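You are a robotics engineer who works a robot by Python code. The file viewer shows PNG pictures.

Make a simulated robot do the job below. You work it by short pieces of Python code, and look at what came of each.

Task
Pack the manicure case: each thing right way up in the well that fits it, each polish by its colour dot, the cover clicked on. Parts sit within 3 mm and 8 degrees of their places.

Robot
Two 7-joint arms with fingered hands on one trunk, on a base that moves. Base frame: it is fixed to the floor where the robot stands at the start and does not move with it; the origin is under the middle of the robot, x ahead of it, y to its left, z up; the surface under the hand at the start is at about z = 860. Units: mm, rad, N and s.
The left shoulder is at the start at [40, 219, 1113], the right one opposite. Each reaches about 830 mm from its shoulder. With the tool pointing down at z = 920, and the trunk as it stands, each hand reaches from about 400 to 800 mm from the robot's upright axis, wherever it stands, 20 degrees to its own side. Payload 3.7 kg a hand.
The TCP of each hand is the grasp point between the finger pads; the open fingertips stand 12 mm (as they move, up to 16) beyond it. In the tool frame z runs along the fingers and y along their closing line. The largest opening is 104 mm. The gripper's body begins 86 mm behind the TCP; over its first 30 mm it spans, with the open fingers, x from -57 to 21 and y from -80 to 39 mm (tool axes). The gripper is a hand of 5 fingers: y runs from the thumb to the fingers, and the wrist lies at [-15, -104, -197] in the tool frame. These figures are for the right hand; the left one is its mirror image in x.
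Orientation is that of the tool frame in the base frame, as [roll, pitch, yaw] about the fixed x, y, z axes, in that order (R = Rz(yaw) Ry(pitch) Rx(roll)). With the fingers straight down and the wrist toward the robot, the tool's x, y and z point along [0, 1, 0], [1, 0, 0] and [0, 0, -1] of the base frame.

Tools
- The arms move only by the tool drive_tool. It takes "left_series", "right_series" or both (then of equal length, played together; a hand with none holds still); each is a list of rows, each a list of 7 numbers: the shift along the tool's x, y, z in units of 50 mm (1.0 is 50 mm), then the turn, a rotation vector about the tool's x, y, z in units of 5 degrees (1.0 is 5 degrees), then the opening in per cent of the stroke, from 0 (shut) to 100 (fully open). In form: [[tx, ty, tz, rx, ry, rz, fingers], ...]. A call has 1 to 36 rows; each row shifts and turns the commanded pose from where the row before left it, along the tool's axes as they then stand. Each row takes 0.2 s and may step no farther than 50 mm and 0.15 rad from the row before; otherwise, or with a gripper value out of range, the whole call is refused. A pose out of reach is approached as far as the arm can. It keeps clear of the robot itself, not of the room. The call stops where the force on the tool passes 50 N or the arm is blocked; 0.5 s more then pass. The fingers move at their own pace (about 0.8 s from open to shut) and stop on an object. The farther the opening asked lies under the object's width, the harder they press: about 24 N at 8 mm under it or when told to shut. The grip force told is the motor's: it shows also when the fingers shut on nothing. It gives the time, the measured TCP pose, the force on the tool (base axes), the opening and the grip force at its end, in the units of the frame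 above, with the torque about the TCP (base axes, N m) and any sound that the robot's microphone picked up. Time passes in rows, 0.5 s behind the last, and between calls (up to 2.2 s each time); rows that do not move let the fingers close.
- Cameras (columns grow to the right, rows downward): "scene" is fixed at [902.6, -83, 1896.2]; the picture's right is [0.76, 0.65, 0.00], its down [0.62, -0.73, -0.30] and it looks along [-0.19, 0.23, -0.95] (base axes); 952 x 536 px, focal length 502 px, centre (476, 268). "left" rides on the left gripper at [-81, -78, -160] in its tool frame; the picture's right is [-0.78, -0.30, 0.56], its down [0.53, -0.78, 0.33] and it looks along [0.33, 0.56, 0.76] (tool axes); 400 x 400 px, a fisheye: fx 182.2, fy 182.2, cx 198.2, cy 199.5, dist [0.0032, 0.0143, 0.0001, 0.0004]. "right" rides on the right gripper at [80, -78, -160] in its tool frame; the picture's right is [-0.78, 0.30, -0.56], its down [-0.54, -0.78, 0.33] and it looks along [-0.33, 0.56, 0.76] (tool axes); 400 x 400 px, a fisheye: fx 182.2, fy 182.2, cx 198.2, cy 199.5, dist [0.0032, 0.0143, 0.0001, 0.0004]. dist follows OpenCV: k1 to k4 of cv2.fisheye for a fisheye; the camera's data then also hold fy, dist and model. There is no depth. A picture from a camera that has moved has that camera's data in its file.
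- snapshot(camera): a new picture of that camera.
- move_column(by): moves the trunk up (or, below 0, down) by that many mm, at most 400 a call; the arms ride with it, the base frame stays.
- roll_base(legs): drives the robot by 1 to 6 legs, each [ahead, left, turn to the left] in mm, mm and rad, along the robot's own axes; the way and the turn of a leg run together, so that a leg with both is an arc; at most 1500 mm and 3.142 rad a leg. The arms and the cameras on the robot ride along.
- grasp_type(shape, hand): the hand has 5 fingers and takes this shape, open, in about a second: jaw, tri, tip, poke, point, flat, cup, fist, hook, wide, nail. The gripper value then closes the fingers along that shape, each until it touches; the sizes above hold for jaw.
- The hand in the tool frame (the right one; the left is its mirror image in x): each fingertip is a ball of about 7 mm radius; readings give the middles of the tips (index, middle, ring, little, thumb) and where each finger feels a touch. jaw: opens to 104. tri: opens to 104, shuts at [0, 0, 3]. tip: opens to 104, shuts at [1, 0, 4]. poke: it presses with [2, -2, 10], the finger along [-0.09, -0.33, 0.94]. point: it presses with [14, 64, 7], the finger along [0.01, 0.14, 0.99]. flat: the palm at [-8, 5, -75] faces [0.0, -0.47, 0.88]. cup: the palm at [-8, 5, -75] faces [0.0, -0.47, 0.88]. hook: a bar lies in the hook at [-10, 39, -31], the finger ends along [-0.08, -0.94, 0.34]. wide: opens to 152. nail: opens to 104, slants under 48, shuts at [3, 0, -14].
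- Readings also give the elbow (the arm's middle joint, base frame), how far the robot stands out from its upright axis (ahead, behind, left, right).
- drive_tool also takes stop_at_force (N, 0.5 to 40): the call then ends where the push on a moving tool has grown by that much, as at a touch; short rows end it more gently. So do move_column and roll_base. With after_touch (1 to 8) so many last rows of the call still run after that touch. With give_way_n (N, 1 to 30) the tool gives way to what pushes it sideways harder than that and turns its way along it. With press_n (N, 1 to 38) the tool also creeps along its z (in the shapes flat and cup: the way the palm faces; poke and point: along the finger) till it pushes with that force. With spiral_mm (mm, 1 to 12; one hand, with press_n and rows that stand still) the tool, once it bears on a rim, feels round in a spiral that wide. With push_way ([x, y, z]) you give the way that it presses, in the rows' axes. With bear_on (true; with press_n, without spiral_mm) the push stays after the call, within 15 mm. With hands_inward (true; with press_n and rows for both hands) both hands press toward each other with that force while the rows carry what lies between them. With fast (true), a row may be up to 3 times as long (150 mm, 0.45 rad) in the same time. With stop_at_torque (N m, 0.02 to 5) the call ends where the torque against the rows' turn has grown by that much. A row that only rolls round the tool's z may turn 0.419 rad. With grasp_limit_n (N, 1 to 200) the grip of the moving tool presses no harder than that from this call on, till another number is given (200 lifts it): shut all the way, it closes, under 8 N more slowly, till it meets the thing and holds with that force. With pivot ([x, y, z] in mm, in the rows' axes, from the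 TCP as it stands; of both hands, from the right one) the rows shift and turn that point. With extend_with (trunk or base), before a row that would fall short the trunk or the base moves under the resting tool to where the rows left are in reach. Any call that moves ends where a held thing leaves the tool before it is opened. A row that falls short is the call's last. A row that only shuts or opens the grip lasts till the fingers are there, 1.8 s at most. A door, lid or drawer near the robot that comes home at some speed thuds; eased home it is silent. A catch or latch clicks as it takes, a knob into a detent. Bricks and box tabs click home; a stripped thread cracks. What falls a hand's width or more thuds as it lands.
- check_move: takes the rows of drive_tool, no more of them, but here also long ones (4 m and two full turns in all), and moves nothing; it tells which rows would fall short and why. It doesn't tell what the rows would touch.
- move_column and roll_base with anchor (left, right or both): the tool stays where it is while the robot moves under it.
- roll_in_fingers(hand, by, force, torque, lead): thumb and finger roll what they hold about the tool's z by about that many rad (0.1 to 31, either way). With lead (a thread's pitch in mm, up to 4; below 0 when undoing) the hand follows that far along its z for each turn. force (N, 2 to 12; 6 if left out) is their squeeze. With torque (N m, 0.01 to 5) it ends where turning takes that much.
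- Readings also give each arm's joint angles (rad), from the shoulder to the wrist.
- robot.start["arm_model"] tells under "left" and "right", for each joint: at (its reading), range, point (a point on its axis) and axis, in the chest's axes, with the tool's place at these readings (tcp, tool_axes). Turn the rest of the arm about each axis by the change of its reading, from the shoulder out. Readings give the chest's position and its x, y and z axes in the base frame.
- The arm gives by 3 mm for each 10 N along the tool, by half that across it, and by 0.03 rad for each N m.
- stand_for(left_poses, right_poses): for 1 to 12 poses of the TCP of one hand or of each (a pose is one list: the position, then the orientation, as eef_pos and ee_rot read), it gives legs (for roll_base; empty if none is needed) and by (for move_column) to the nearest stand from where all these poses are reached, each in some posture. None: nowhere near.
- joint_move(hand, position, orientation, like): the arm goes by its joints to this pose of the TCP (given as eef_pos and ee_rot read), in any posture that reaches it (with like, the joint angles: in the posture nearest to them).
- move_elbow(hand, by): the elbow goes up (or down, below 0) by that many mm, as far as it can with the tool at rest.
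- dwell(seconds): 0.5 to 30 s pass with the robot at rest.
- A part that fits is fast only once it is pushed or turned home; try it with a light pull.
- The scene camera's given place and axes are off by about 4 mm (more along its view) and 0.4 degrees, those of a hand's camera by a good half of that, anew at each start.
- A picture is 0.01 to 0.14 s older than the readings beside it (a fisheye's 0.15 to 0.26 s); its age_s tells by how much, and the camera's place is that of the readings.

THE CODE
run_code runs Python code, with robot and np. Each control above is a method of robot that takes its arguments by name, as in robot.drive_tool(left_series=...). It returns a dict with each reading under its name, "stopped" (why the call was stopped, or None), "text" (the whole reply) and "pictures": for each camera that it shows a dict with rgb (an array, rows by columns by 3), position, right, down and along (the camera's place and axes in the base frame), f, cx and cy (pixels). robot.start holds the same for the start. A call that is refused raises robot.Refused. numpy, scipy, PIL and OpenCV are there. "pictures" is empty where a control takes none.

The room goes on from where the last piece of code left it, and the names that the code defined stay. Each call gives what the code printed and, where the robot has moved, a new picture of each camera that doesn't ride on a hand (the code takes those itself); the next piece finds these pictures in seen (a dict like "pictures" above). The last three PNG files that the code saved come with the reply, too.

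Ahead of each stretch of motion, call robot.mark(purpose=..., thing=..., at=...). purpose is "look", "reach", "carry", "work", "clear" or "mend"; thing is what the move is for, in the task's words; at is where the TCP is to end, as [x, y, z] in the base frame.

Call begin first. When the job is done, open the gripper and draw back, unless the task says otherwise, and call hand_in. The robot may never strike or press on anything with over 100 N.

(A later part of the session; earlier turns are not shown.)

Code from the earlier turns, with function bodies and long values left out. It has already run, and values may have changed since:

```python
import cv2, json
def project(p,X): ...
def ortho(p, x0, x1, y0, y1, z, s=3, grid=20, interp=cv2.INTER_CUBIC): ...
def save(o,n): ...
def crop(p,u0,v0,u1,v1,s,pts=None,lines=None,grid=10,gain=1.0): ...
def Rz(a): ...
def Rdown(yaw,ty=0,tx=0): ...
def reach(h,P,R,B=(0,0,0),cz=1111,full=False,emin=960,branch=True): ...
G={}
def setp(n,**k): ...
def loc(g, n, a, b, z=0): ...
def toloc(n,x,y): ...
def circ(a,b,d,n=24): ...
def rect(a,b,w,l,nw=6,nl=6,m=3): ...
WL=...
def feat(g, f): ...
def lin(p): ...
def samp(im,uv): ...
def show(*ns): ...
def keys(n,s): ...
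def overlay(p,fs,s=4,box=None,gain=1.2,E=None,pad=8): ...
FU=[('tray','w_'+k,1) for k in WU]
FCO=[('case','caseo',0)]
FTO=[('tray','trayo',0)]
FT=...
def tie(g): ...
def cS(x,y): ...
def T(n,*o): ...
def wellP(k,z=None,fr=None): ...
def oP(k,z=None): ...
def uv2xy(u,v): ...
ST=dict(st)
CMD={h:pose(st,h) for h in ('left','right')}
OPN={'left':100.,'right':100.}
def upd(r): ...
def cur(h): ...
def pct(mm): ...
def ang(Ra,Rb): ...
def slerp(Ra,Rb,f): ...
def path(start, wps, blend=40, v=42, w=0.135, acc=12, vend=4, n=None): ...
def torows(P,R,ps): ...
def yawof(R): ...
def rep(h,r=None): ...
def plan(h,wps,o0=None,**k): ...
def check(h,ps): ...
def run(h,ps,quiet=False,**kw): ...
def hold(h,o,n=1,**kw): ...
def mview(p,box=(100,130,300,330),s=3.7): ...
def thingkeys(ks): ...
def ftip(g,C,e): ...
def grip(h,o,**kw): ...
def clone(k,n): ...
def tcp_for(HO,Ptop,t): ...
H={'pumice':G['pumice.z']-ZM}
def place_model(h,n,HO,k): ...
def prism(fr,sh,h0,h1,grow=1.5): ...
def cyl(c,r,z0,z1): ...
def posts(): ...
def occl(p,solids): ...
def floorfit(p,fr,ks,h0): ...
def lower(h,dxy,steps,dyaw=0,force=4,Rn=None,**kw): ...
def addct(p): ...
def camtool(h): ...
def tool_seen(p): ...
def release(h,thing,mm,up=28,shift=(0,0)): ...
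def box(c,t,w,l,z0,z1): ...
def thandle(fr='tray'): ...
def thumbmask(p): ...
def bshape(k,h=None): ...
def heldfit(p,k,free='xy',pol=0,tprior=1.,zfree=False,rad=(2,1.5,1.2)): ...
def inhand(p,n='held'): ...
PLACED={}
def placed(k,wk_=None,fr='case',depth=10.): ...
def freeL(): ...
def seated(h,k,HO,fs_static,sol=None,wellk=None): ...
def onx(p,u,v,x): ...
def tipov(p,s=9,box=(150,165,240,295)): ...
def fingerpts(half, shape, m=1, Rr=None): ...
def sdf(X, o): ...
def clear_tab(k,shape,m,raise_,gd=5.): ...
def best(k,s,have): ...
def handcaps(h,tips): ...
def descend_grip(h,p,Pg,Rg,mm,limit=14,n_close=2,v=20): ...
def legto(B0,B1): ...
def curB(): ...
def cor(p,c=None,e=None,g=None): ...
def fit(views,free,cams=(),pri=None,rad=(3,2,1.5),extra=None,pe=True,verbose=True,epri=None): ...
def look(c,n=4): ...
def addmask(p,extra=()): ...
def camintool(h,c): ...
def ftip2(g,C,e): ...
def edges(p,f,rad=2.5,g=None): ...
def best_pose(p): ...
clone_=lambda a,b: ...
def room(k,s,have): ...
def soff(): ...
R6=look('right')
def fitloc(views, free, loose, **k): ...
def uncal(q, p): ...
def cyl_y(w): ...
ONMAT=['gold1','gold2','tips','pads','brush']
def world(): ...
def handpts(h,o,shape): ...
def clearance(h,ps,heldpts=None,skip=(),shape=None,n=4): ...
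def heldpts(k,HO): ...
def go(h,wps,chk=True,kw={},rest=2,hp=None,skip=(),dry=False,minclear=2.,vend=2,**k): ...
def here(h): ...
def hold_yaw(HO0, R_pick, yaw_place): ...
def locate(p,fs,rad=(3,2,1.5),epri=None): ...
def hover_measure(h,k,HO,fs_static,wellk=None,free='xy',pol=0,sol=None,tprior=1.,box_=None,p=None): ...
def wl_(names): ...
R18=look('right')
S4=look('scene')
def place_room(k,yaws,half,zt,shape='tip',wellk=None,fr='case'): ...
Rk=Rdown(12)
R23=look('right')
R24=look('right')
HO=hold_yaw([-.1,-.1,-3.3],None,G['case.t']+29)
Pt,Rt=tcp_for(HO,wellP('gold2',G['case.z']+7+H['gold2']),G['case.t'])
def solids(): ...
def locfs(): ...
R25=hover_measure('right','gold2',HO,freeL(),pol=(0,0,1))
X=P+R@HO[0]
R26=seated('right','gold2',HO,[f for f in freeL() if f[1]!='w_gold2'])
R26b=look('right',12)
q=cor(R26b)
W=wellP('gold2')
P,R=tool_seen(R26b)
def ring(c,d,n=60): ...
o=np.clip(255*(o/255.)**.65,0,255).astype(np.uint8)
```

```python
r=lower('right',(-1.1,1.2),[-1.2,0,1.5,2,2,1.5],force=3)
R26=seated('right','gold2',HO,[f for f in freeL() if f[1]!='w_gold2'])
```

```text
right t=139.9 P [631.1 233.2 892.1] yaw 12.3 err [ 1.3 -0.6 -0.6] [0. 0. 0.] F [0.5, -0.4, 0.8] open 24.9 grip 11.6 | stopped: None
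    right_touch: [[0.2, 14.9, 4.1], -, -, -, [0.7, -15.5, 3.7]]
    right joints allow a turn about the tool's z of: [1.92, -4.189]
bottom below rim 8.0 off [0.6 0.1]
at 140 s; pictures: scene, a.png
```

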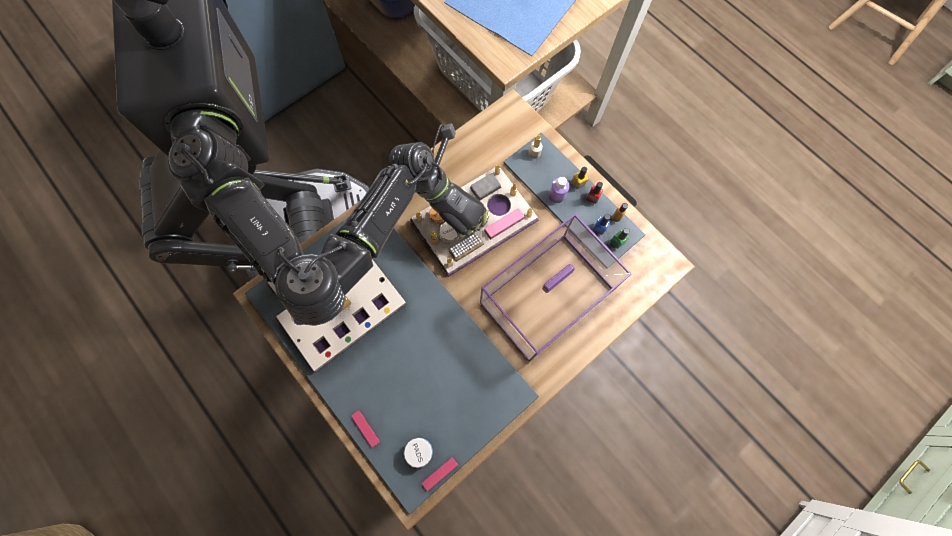

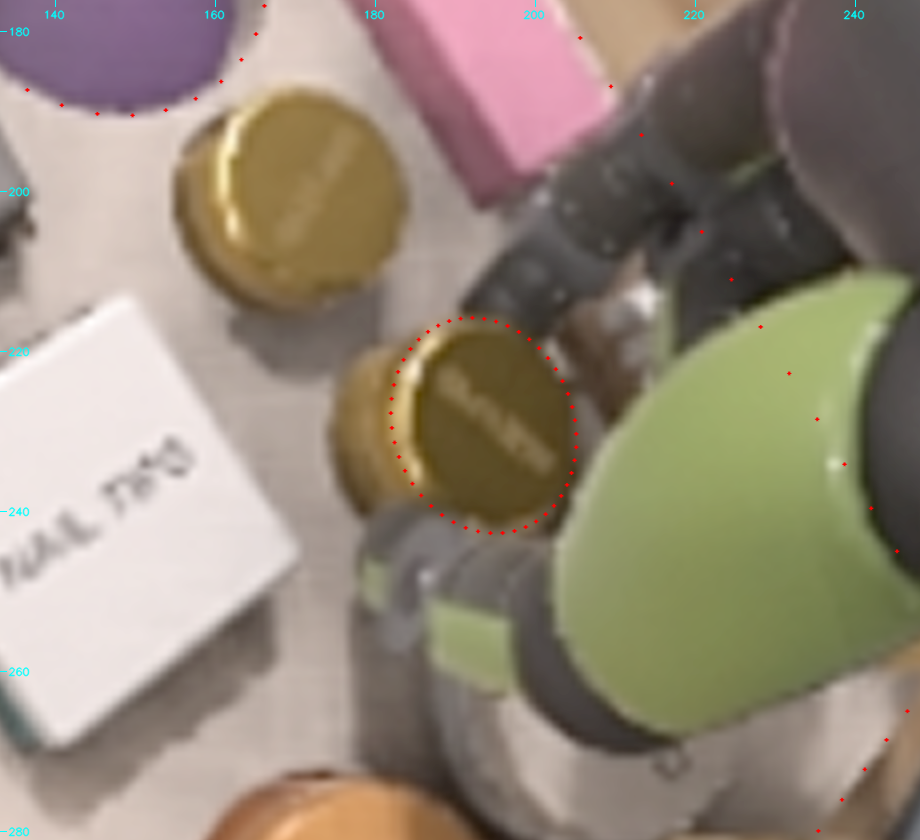

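```python
release('right','glitter pot',33.5,up=34);placed('gold2')
Rk=Rdown(20)
robot.mark(purpose='reach',thing='pads jar',at=oP('pads',G['pads.z']-1.5).tolist())
P,R=here('right')
go('right',[(np.r_[P[:2],962],R),((675,30,962),Rdown(15),pct(65)),(oP('pads',958),Rk),(oP('pads',922),Rk)],blend=[25,100,30])
print(ST['right_fingertips'])
R27=look('right');fsS=[FT[k] for k in ['pads','fileB','fileA']]+FU+FTO;occl(R27,[thandle()]);R27['e']=locate(R27,fsS)['e'];print(R27['e'].round(1),tool_seen(R27)[0],here('right')[0])
S5=look('scene')
save(overlay(R27,fsS,5,box=(90,140,330,390)),'a.png');save(overlay(S5,freeL()+[FT[n] for n,_ in PLACED.values()],9),'b.png')
```

```text
right t=141.8 P [631.2 232.6 924.1] yaw 12.3 err [ 0.1 -0.6 -2. ] [ 0.11  0.02 -0.  ] F [0.2, 0.1, 0.2] open 32.7 grip 0.0 | stopped: None
    right joints allow a turn about the tool's z of: [1.745, -4.014]
rows 19 clearance [('bristles', (19.4, 0)), ('pads', (19.8, 16)), ('creamP', (22.7, 0)), ('gold2P', (22.7, 0)), ('bufferP', (25.1, 0)), ('tipsP', (25.2, 0))]
right t=146.6 P [ 865.6 -178.   923. ] yaw 20.5 err [2.5 3.  1.1] [ 0.29 -0.11  0.47] F [0.4, -0.3, 0.4] open 66.6 grip 0.1 | stopped: None
    left_mean force: [-0.08, -0.09, -0.06]
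    right_mean force: [0.29, 0.18, 0.12]
    right joints allow a turn about the tool's z of: [2.094, -0.698]
[[0.6, 38.2, 4.0], [-8.9, -3.5, -47.7], [-25.3, -7.5, -55.5], [-35.3, -8.3, -62.0], [-0.1, -40.1, 2.8]]
[-0.8  0.2  1.3  0.4 -0.4  1.6] [ 863.68784194 -177.96944954  922.47067344] [ 864.67795129 -177.25714697  923.10539674]
at 147 s; pictures: scene, a.png, b.png
```

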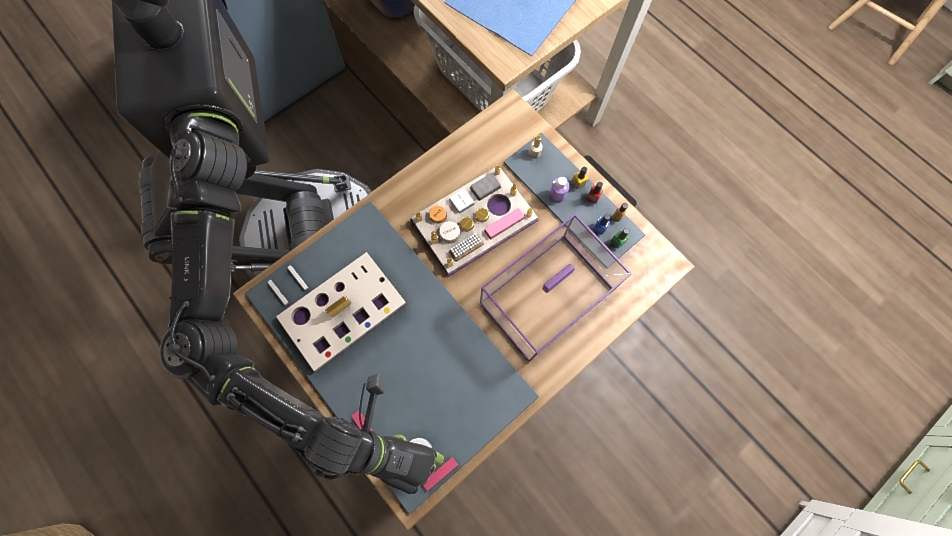

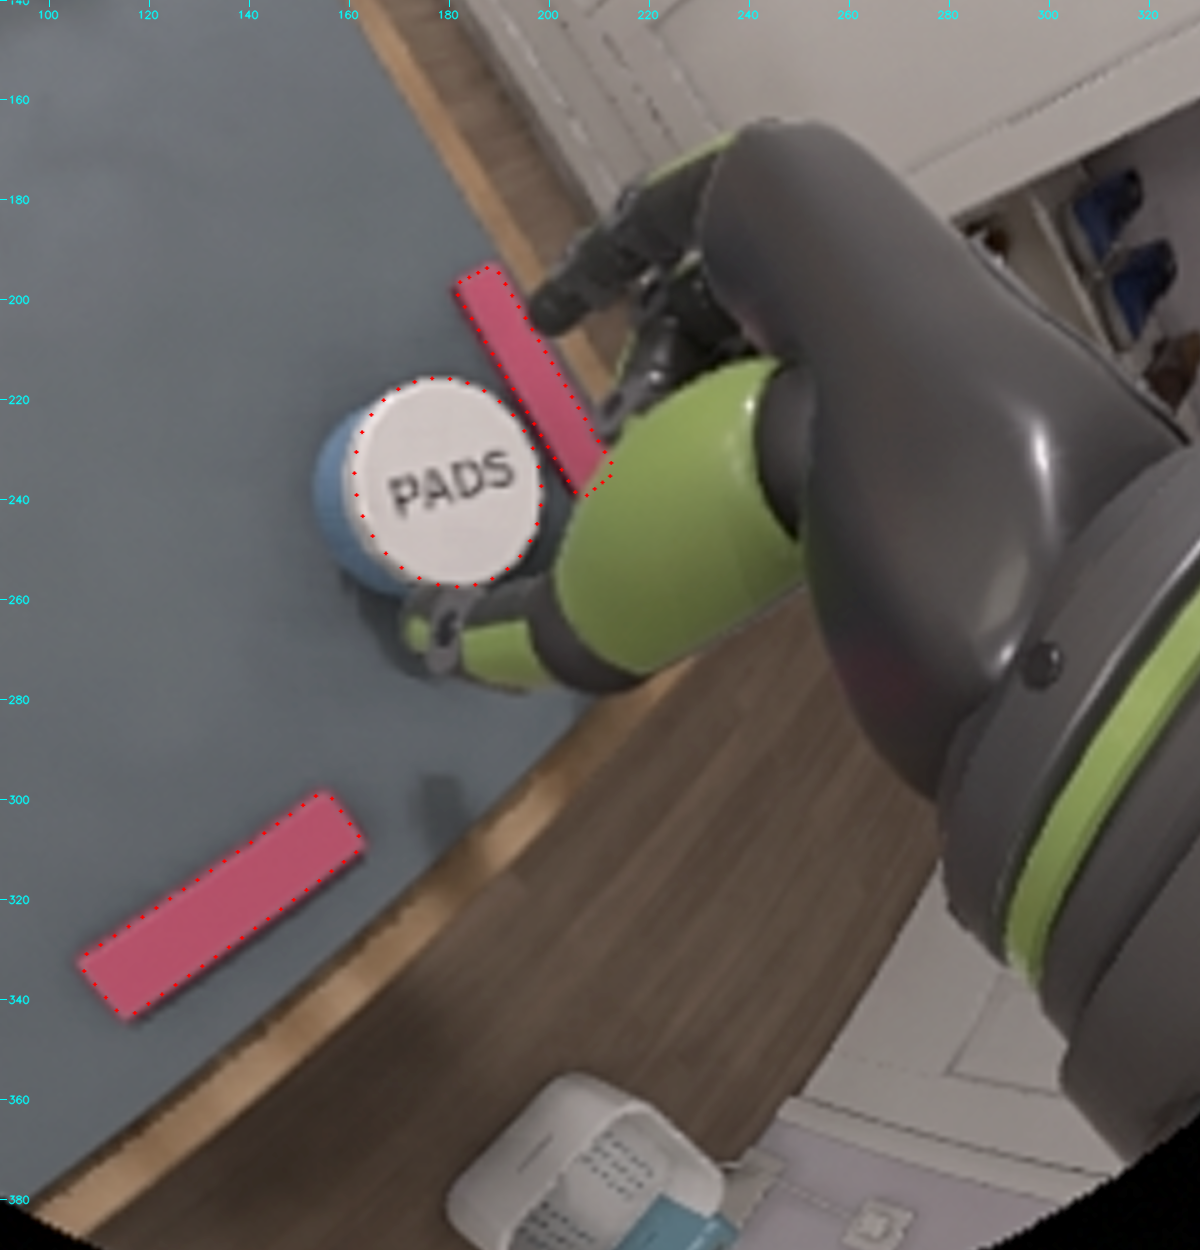

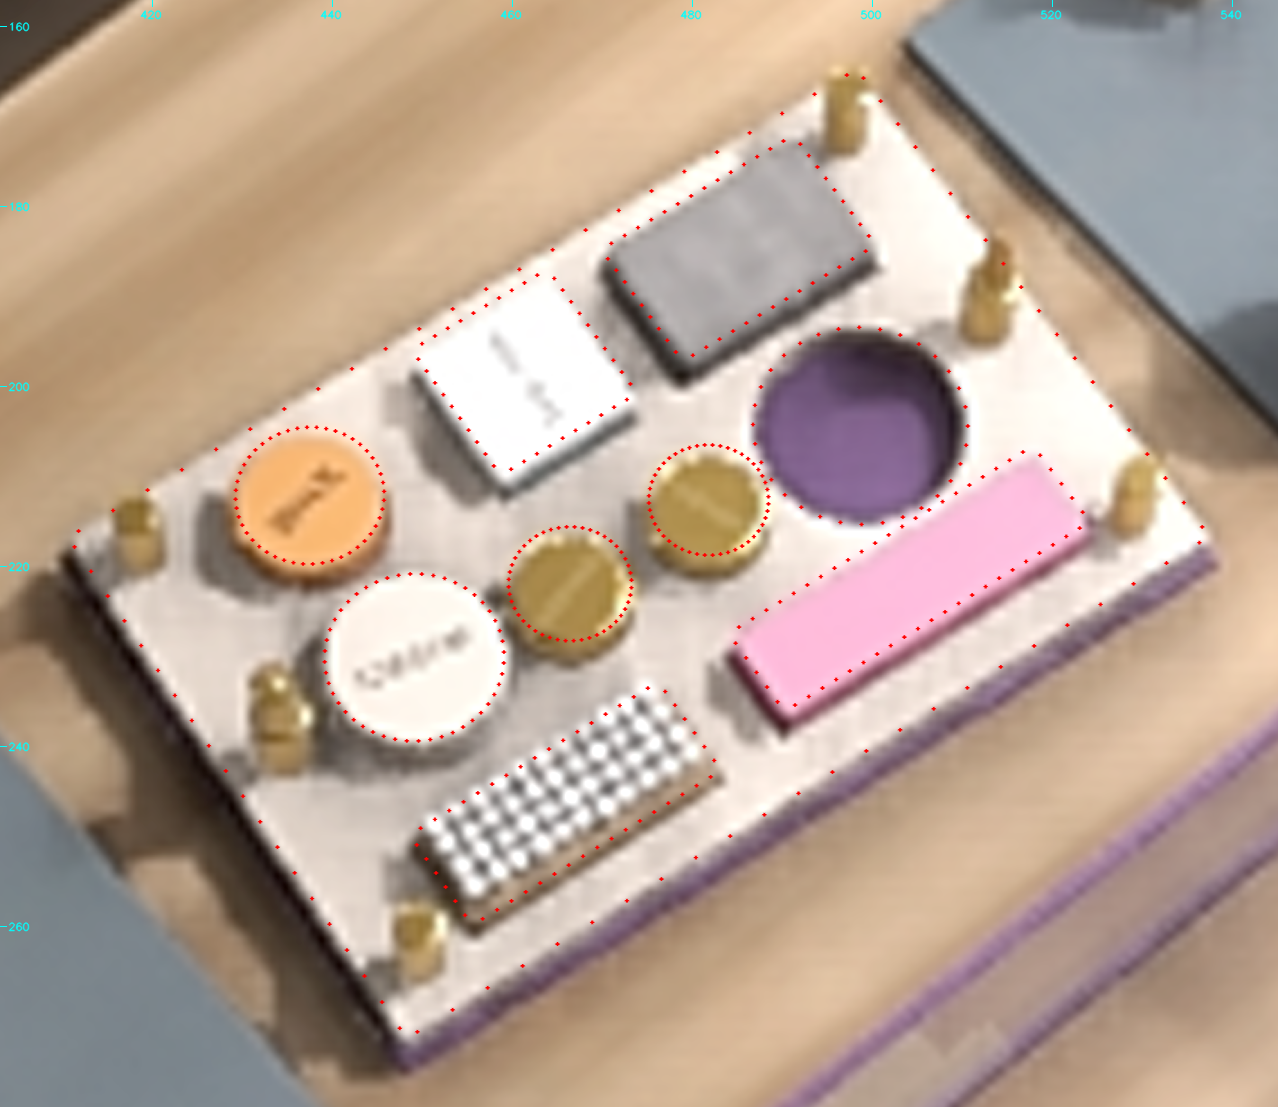

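```python
fitloc([(R27,[FT[k] for k in ['pads','fileA','fileB']]),(R23,[FT[k] for k in ['pads','fileA','fileB']]),(R18,[FT['fileA']]),(S4,[FT[k] for k in ['pads','fileA','fileB']]),(R6,[FT['pads'],FT['fileB']])],thingkeys(['pads','fileA','fileB']),[R27,R23],rad=(2,1.5));show('pads','s_pads','fileA','s_fileA','fileB','s_fileB')
H['pads']=G['pads.z']-867.7
Pg=oP('pads',G['pads.z']-5.3+4)-Rk@[.2,-.6,0]
descend_grip('right',R27,Pg,Rk,51-12,limit=14);ONMAT.remove('pads')
fsS=[FT[k] for k in ['fileB','fileA']]+FU+FTO
R28=look('right');clone('pads','held');occl(R28,[thandle(),prism('held','s_pads',0,-27)]);R28['e']=locate(R28,fsS)['e'];print(R28['e'].round(1),tool_seen(R28)[0],Pg)
print(inhand(R28)[0]);fs=heldfit(R28,'pads',pol=0);show('pads')
print(inhand(R28)[0],inhand(R28,'heldB')[0])
save(overlay(R28,fs,12,gain=1.3),'a.png')
```

```text
fit [('right', 101, 0.18), ('right', 79, 0.31), ('scene', 28, 0.12), ('scene', 120, 0.19), ('scene', 62, 0.35)]
pads x=862.0(0.2) y=-180.2(0.2) z=894.7(0.4) t=0.0(0.0)
s_pads w=51.6(0.3)
fileA x=918.3(0.2) y=-184.3(0.3) z=872.1(0.5) t=-11.1(0.3)
s_fileA w=74.0(0.5) l=16.9(0.3)
fileB x=753.4(0.2) y=-215.8(0.2) z=871.4(0.3) t=77.2(0.2)
s_fileB w=73.5(0.3) l=18.2(0.2)
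right t=149.3 P [ 864.6 -180.3  892. ] yaw 20.0 err [-0.3  0.2 -1. ] [ 0.13 -0.35 -0.03] F [-0.6, -0.2, 0.9] open 44.0 grip 14.9 | stopped: None
    left_mean force: [-0.03, -0.25, 0.06]
    right_mean force: [-0.06, 0.16, 0.17]
    right_touch: [[-0.3, 25.7, 3.7], -, -, -, [1.3, -25.1, 2.5]]
    right joints allow a turn about the tool's z of: [2.094, -0.698]
   tips [[0.1, 30.0, 4.5], [-8.9, -3.8, -55.6], [-25.1, -6.5, -62.4], [-36.1, -7.3, -67.5], [0.1, -30.7, 2.8]]
[ 0.2 -0.4  0.2 -0.8 -0.1 -0.3] [ 863.56058517 -179.66934828  893.00023785] [ 862.67012025 -180.17034473  893.39078307]
[ 0.02939406 -1.59803975 -1.70015294]
  edge points [28, 15]
held x=864.7(0.2) y=-179.9(0.2) z=894.7(0.0) t=0.0(0.7)
heldB x=865.6(0.3) y=-180.2(0.3) z=894.7(0.0) t=0.0(0.7)
pads x=862.0(0.2) y=-180.2(0.2) z=894.7(0.4) t=0.0(0.0)
[-0.58165805  1.05213356 -1.6841203 ] [-1.18230821  1.7743383  -1.67963566]
at 149 s; pictures: scene, a.png
```

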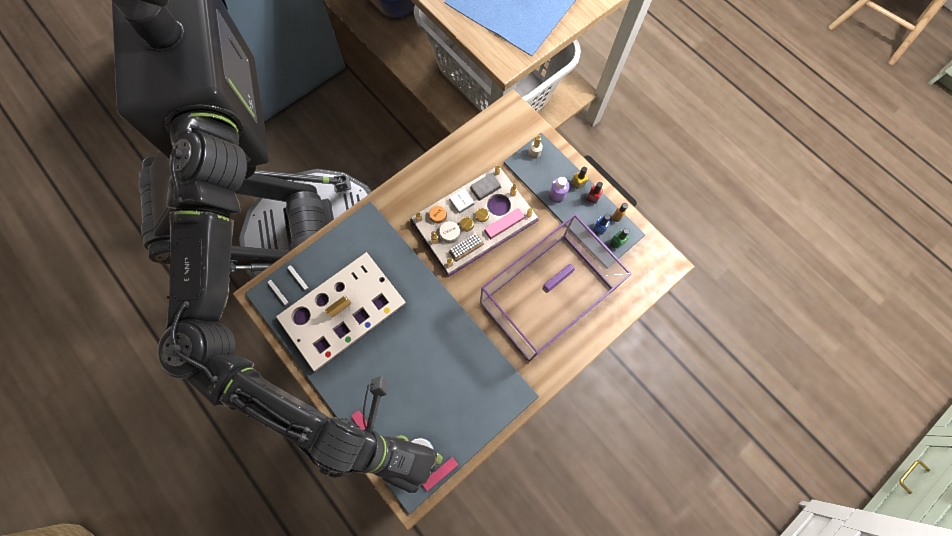

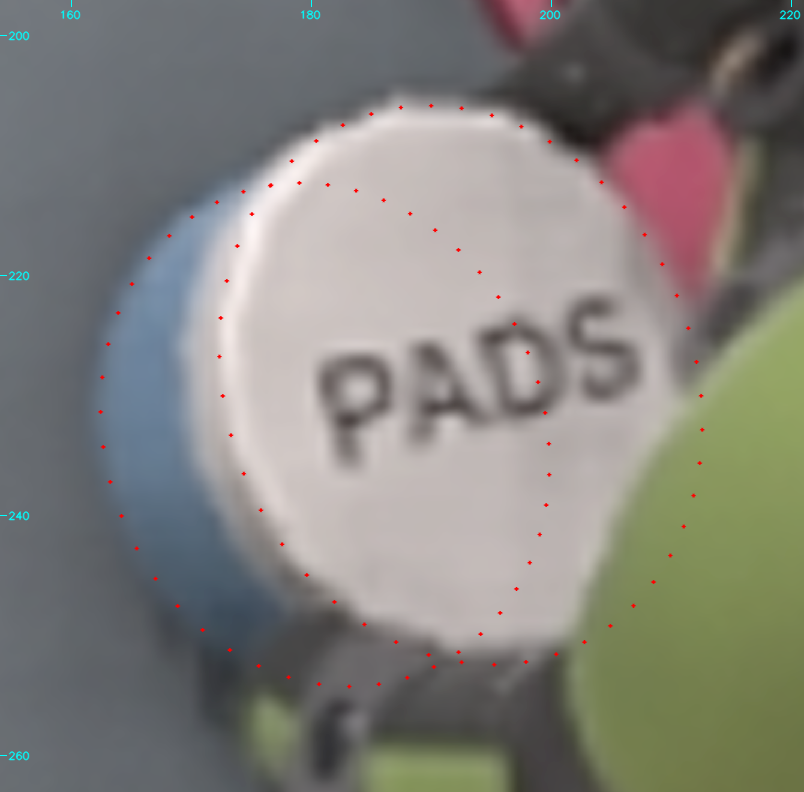

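```python
HO=hold_yaw([-.2,.8,-1.7],None,G['case.t']+55.5)
Pt,Rt=tcp_for(HO,wellP('pads',G['case.z']+6+H['pads']),G['case.t'])
robot.mark(purpose='carry',thing='pads jar',at=(Pt-[0,0,15]).tolist())
P,R=here('right')
go('right',[(np.r_[P[:2],955],R),((660,30,970),Rdown(30)),(np.r_[Pt[:2],970],Rt),(Pt,Rt)],blend=[45,100,25],hp=heldpts('pads',HO))
print(ST['right_fingertips'])
fsL=freeL()+[FT[n] for n in ['bufferP','waxP','tipsP']]
R29=hover_measure('right','pads',HO,freeL(),pol=0)
def modelview(p,k,HO,wellk,ref=None,s=11,half=32):
    P,R=tool_seen(p);X=P+R@HO[0];Ro=R@HO[1];t=np.degrees(np.arctan2(Ro[1,0],Ro[0,0]))
    for n in('held','heldB'): setp(n,x=X[0],y=X[1],z=X[2],t=t)
    bshape(k);c=project(cor(p),X-[0,0,H[k]/2]);bx=(int(c[0])-half,int(c[1])-half,int(c[0])+half,int(c[1])+half)
    fr='case' if wellk in WL else 'tray'
    o=overlay(p,[('held','s_'+k,0),('heldB','b_'+k,0),(fr,'w_'+wellk,1)],s,gain=1.4,box=bx)
    if ref is not None: o=np.hstack([o,crop(cor(ref),*bx,s,gain=1.4,grid=20)])
    save(o,'b.png')
modelview(R29,'pads',HO,'pads',R28)
```

```text
rows 21 clearance [('held-gold1P', (5.7, 20)), ('held-case', (6.0, 18)), ('held-bufferP', (6.7, 20)), ('held-pumiceP', (7.6, 18)), ('held-post5', (8.9, 20)), ('held-post6', (11.9, 20))]
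right t=154.3 P [657.6 312.6 909.6] yaw 38.9 err [ 3.9 -1.6 -1.8] [-0.    0.19 -0.22] F [-0.2, 0.4, -0.3] open 43.5 grip 13.7 | stopped: None
    left_mean force: [-0.05, -0.41, 0.13]
    right_mean force: [-0.14, 0.07, -0.15]
    right_touch: [[-0.9, 26.3, 4.4], -, -, -, [0.0, -24.7, 3.1]]
    right joints allow a turn about the tool's z of: [2.443, -2.443]
[[0.1, 30.0, 4.5], [-7.5, -3.3, -57.8], [-25.0, -4.7, -65.2], [-37.6, -4.8, -70.2], [-0.4, -29.5, 3.7]]
  edge points [27, 15]
held x=657.5(0.2) y=312.9(0.2) z=911.3(0.0) t=-16.7(0.7)
heldB x=657.7(0.2) y=312.8(0.3) z=911.3(0.0) t=-16.7(0.7)
view err [ 0.5  0.5  0.5  0.6 -0.6  0.3] tool [655.7 313.2 909.6] read [656.7 313.3 909.7]
well [653.5 315.3 880.3] | to go: by grip model [-2.97  1.77] by top [-3.97  2.36] by bottom [-4.22  2.49] | bottom above rim 4.0 yaw model -16.7 seen -16.7
at 154 s; pictures: scene, a.png, b.png
```

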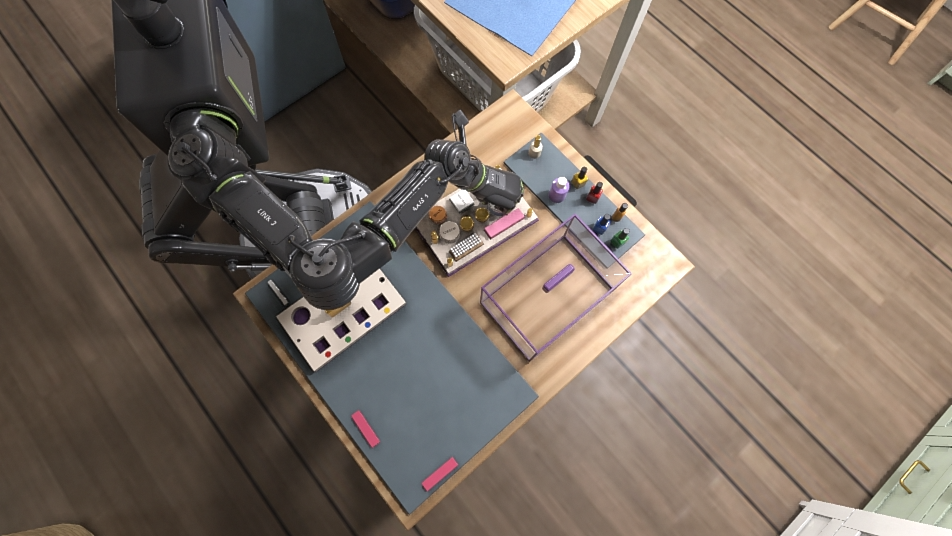

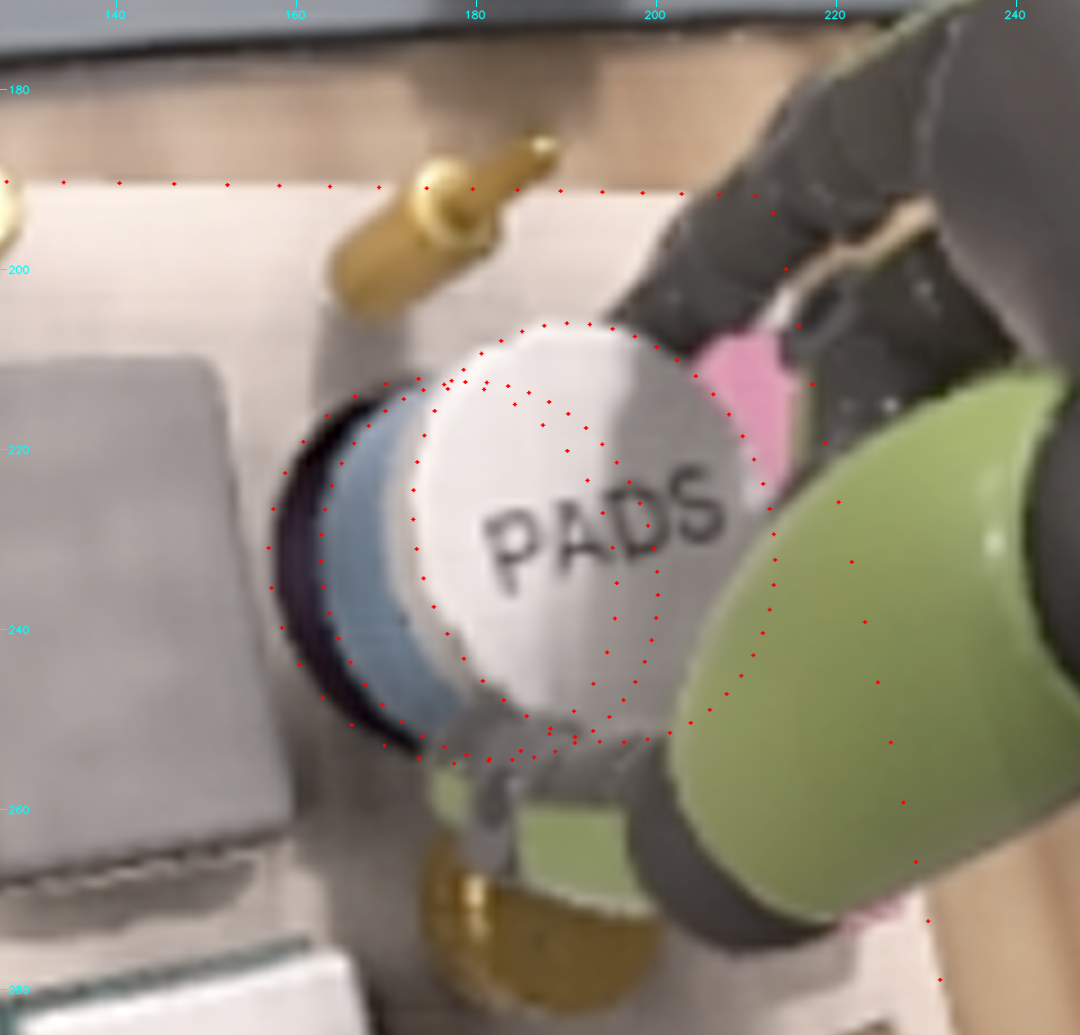

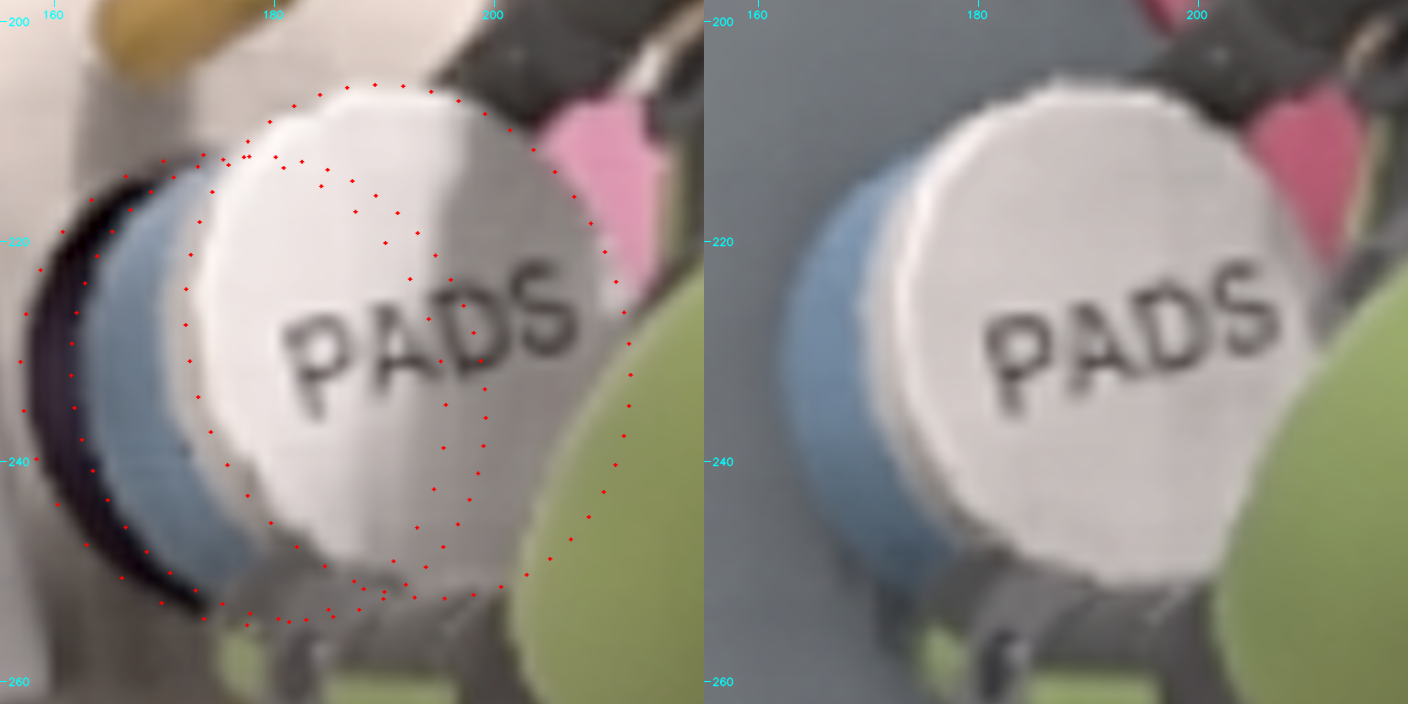

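```python
r=lower('right',(-3.2,1.9),[.3,.7,1.5,2,2.5,2.5,2.5,2],force=3)
R30=seated('right','pads',HO,[f for f in freeL() if f[1]!='w_pads'])
```

```text
right t=156.3 P [652.2 315.1 897.2] yaw 38.9 err [-2.2  0.6  1.6] [0. 0. 0.] F [1.4, -0.9, 0.0] open 43.5 grip 13.4 | stopped: None
    right_touch: [[-0.5, 26.5, 4.5], -, -, -, [-0.3, -24.8, 2.5]]
    right joints allow a turn about the tool's z of: [2.443, -2.443]
bottom below rim 8.4 off [-1.  1.]
at 156 s; pictures: scene, a.png
```

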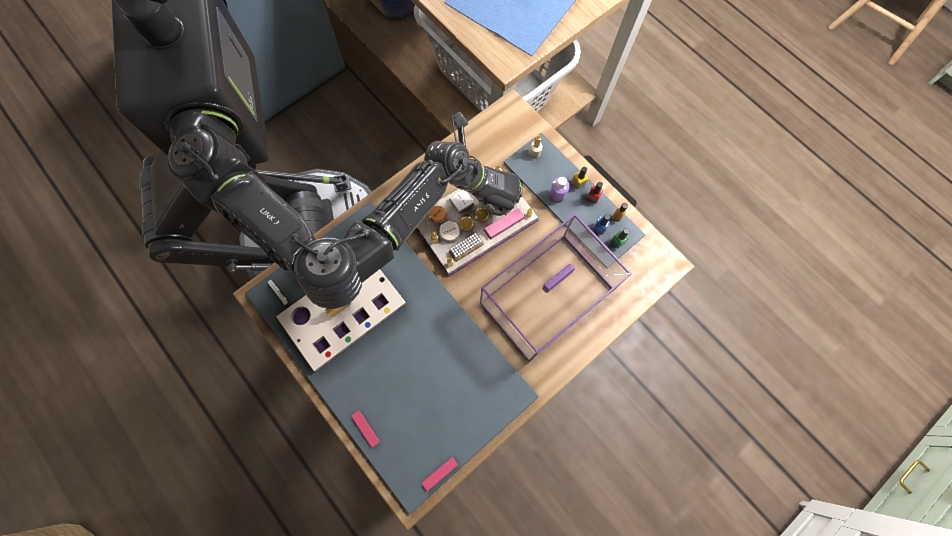

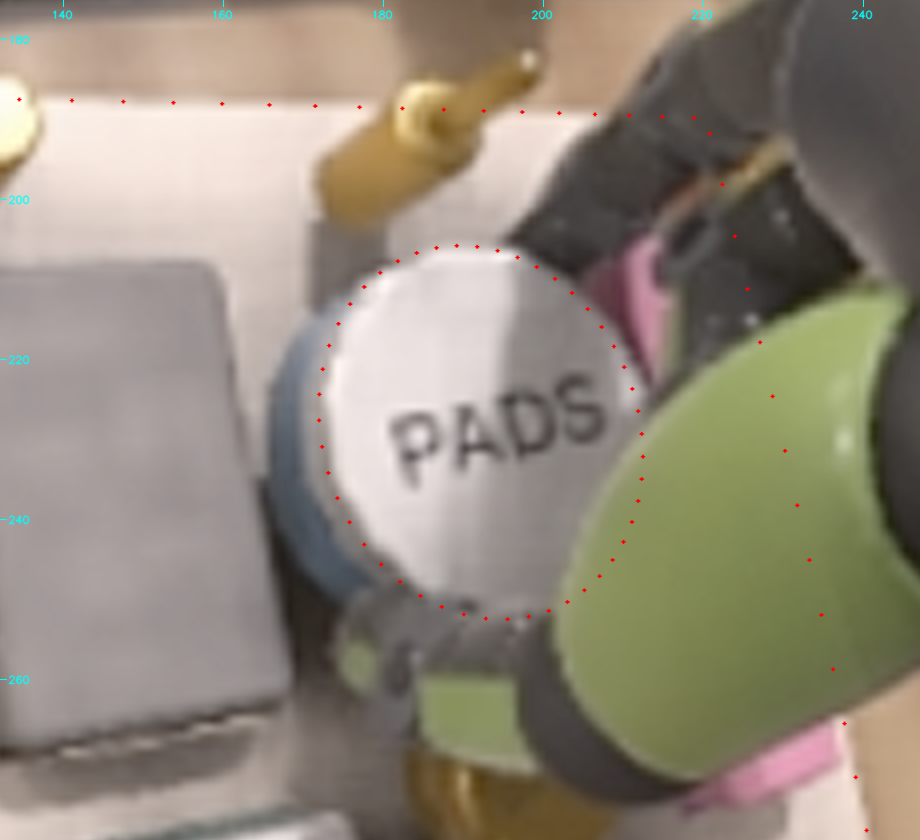

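```python
def trychain(h,wps,step=25,dist=120):
    # long rows, only for check_move
    CMD[h]=cur(h);P,R=CMD[h];ps=[]
    for Q,Rq in wps:
        Q=np.array(Q,float)-soff();n=max(int(np.ceil(np.degrees(ang(R,Rq))/step)),int(np.ceil(np.linalg.norm(Q-P)/dist)),1)
        for i in range(1,n+1): ps.append((P+(Q-P)*i/n,slerp(R,Rq,i/n),50))
        P,R=Q,Rq
    print(len(ps),check(h,ps))
P,R=here('right');print(ST['right_joint angles'])
Tp=oP('tray',915);Tc=oP('case',945)
print('a');trychain('right',[(P+[0,0,70],R),((600,80,1000),Rdown(100)),(Tp+[0,0,60],Rdown(168.7)),(Tp,Rdown(168.7)),(Tp+[0,0,85],Rdown(168.7)),((590,60,1000),Rdown(90)),(Tc+[0,0,45],Rdown(-16.4)),(Tc,Rdown(-16.4))])
print('b');trychain('right',[(P+[0,0,70],R),(Tp+[0,0,60],Rdown(78.7)),(Tp,Rdown(78.7)),(Tp+[0,0,85],Rdown(78.7)),((620,100,1000),Rdown(-10)),(Tc+[0,0,45],Rdown(-106.4)),(Tc,Rdown(-106.4))])
B=curB()
for P_,y in [(Tp,168.7),(Tp+[0,0,85],168.7),((590,60,1000),130),((590,60,1000),90),((610,160,1000),40),(Tc+[0,0,45],-16.4)]:
    for cz in (1114,1200):
        m,q,e=reach('right',P_,Rdown(y),B,cz,full=True);print(np.round(P_),y,cz,round(m,2),None if q is None else (q.round(2),e.round(0)))
```

```text
[1.787, 1.026, -1.913, 1.784, 1.045, -1.091, 1.201]
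a
19 every row is in reach
right fingertips at the last pose, as now bent (base frame): [[661.0, 248.0, 941.0], [627.0, 250.0, 1003.0], [622.0, 234.0, 1010.0], [617.0, 223.0, 1015.0], [604.0, 266.0, 942.0]]
b
16 right hand would fall short: row 16 (row 16: joint 3, 7 at its end (1 is at the shoulder); short by 23.0 mm and 0.0 rad; another posture of the arm reaches the last pose; with extend_with the robot looks for a place from which the rows are in reach)
right fingertips at the last pose, as now bent (base frame): [[623.0, 229.0, 941.0], [626.0, 263.0, 1003.0], [610.0, 268.0, 1010.0], [598.0, 273.0, 1015.0], [641.0, 286.0, 942.0]]
[556. -78. 915.] 168.7 1114 0.47 (array([ 2.05,  0.22,  1.88,  1.9 , -2.39, -1.54,  2.45]), array([ 509.,  126., 1250.]))
[556. -78. 915.] 168.7 1200 0.62 (array([ 0.79,  1.9 , -1.33,  1.86,  2.24, -1.39, -2.25]), array([ 491., -270., 1263.]))
[ 556.  -78. 1000.] 168.7 1114 0.3 (array([ 2.23,  0.14,  1.75,  1.87, -2.56, -1.68,  2.51]), array([ 476.,  118., 1302.]))
[ 556.  -78. 1000.] 168.7 1200 0.47 (array([ 2.05,  0.22,  1.88,  1.9 , -2.38, -1.54,  2.45]), array([ 509.,  126., 1335.]))
[ 590   60 1000] 130 1114 0.52 (array([ 0.92,  1.78, -0.76,  1.84,  2.34, -1.46, -1.2 ]), array([ 511., -255., 1157.]))
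[ 590   60 1000] 130 1200 0.64 (array([ 1.48,  1.74, -1.5 ,  1.88,  2.19, -1.33, -1.28]), array([ 511., -258., 1205.]))
[ 590   60 1000] 90 1114 0.41 (array([ 2.54,  0.03,  1.98,  2.1 , -1.91, -1.35, -2.46]), array([ 410.,   90., 1370.]))
[ 590   60 1000] 90 1200 0.37 (array([-0.69,  1.07,  1.  ,  2.14,  1.65, -1.39, -0.45]), array([ 462., -276., 1088.]))
[ 610  160 1000] 40 1114 0.27 (array([ 1.86,  1.52, -1.54,  2.24,  1.25, -1.43,  0.96]), array([ 552., -203., 1125.]))
[ 610  160 1000] 40 1200 0.23 (array([ 0.27,  1.54, -0.26,  2.28,  1.  , -1.24,  1.05]), array([ 546., -212., 1190.]))
[631. 258. 990.] -16.4 1114 0.35 (array([ 2.22,  0.79, -2.21,  1.81,  1.41, -1.66,  2.09]), array([ 564.,  -12., 1247.]))
[631. 258. 990.] -16.4 1200 0.4 (array([ 1.97,  0.82, -2.15,  1.83,  1.23, -1.61,  2.21]), array([ 5.820e+02, -1.000e+00,  1.279e+03]))
at 156 s; pictures: scene
```

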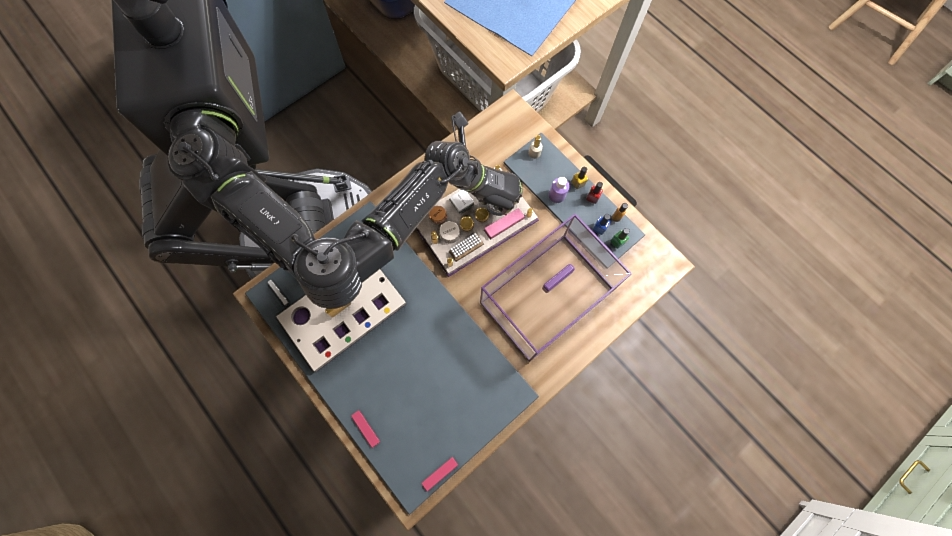

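```python
release('right','pads jar',56,up=70);placed('pads')
Rk=Rdown(G['tray.t']+180)
robot.mark(purpose='reach',thing='upper tray',at=oP('tray',918).tolist())
r=upd(robot.grasp_type(shape='tri',hand='right'));OPN['right']=100.
R31=look('right')
go('right',[((600,80,995),Rdown(100),60),(oP('tray',988),Rk,pct(30)),(oP('tray',950),Rk)],blend=[100,30])
print(ST['right_joint angles'],ST['right_elbow'])
R32=look('right');occl(R32,[thandle()]+solids());fsS=FU+FTO;R32['e']=locate(R32,fsS)['e'];print(R32['e'].round(1),tool_seen(R32)[0],here('right')[0])
setp('thand',w=48,l=11,h=41)
save(overlay(R32,fsS+[('tray','thand',0)],3.2,box=(0,0,400,400)),'a.png')
S6=look('scene');save(overlay(S6,FCO+[FT[n] for n,_ in PLACED.values()],9),'b.png')
```

```text
right t=158.7 P [652.7 315.9 967.5] yaw 38.9 err [0.5 0.8 0.3] [0. 0. 0.] F [0.1, -0.5, 0.3] open 57.7 grip 0.1 | stopped: None
    right joints allow a turn about the tool's z of: [2.269, -2.269]
rows 23 clearance [('thandle', (18.4, 22)), ('post6', (37.7, 1)), ('post7', (43.5, 4)), ('post3', (52.5, 0)), ('tray', (53.3, 22)), ('post5', (55.5, 1))]
right t=165.7 P [558.  -80.6 951.2] yaw 168.5 err [ 1.  -2.   1.3] [-0.03  0.16 -0.13] F [-0.6, 0.2, 0.2] open 28.5 grip 0.0 | stopped: None
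    left_mean force: [-0.02, 0.05, -0.28]
    right_mean force: [0.05, 0.21, 0.04]
    right joints allow a turn about the tool's z of: [2.269, -1.396]
[1.452, 1.95, -1.379, 1.883, 2.238, -1.909, -1.932] [463.9, -298.6, 1130.7]
[-0.9 -0.1 -0.5  0.2 -0.2  0.3] [556.56971542 -79.75205306 951.12499299] [557.07795129 -79.85714697 951.30539674]
at 166 s; pictures: scene, a.png, b.png
```

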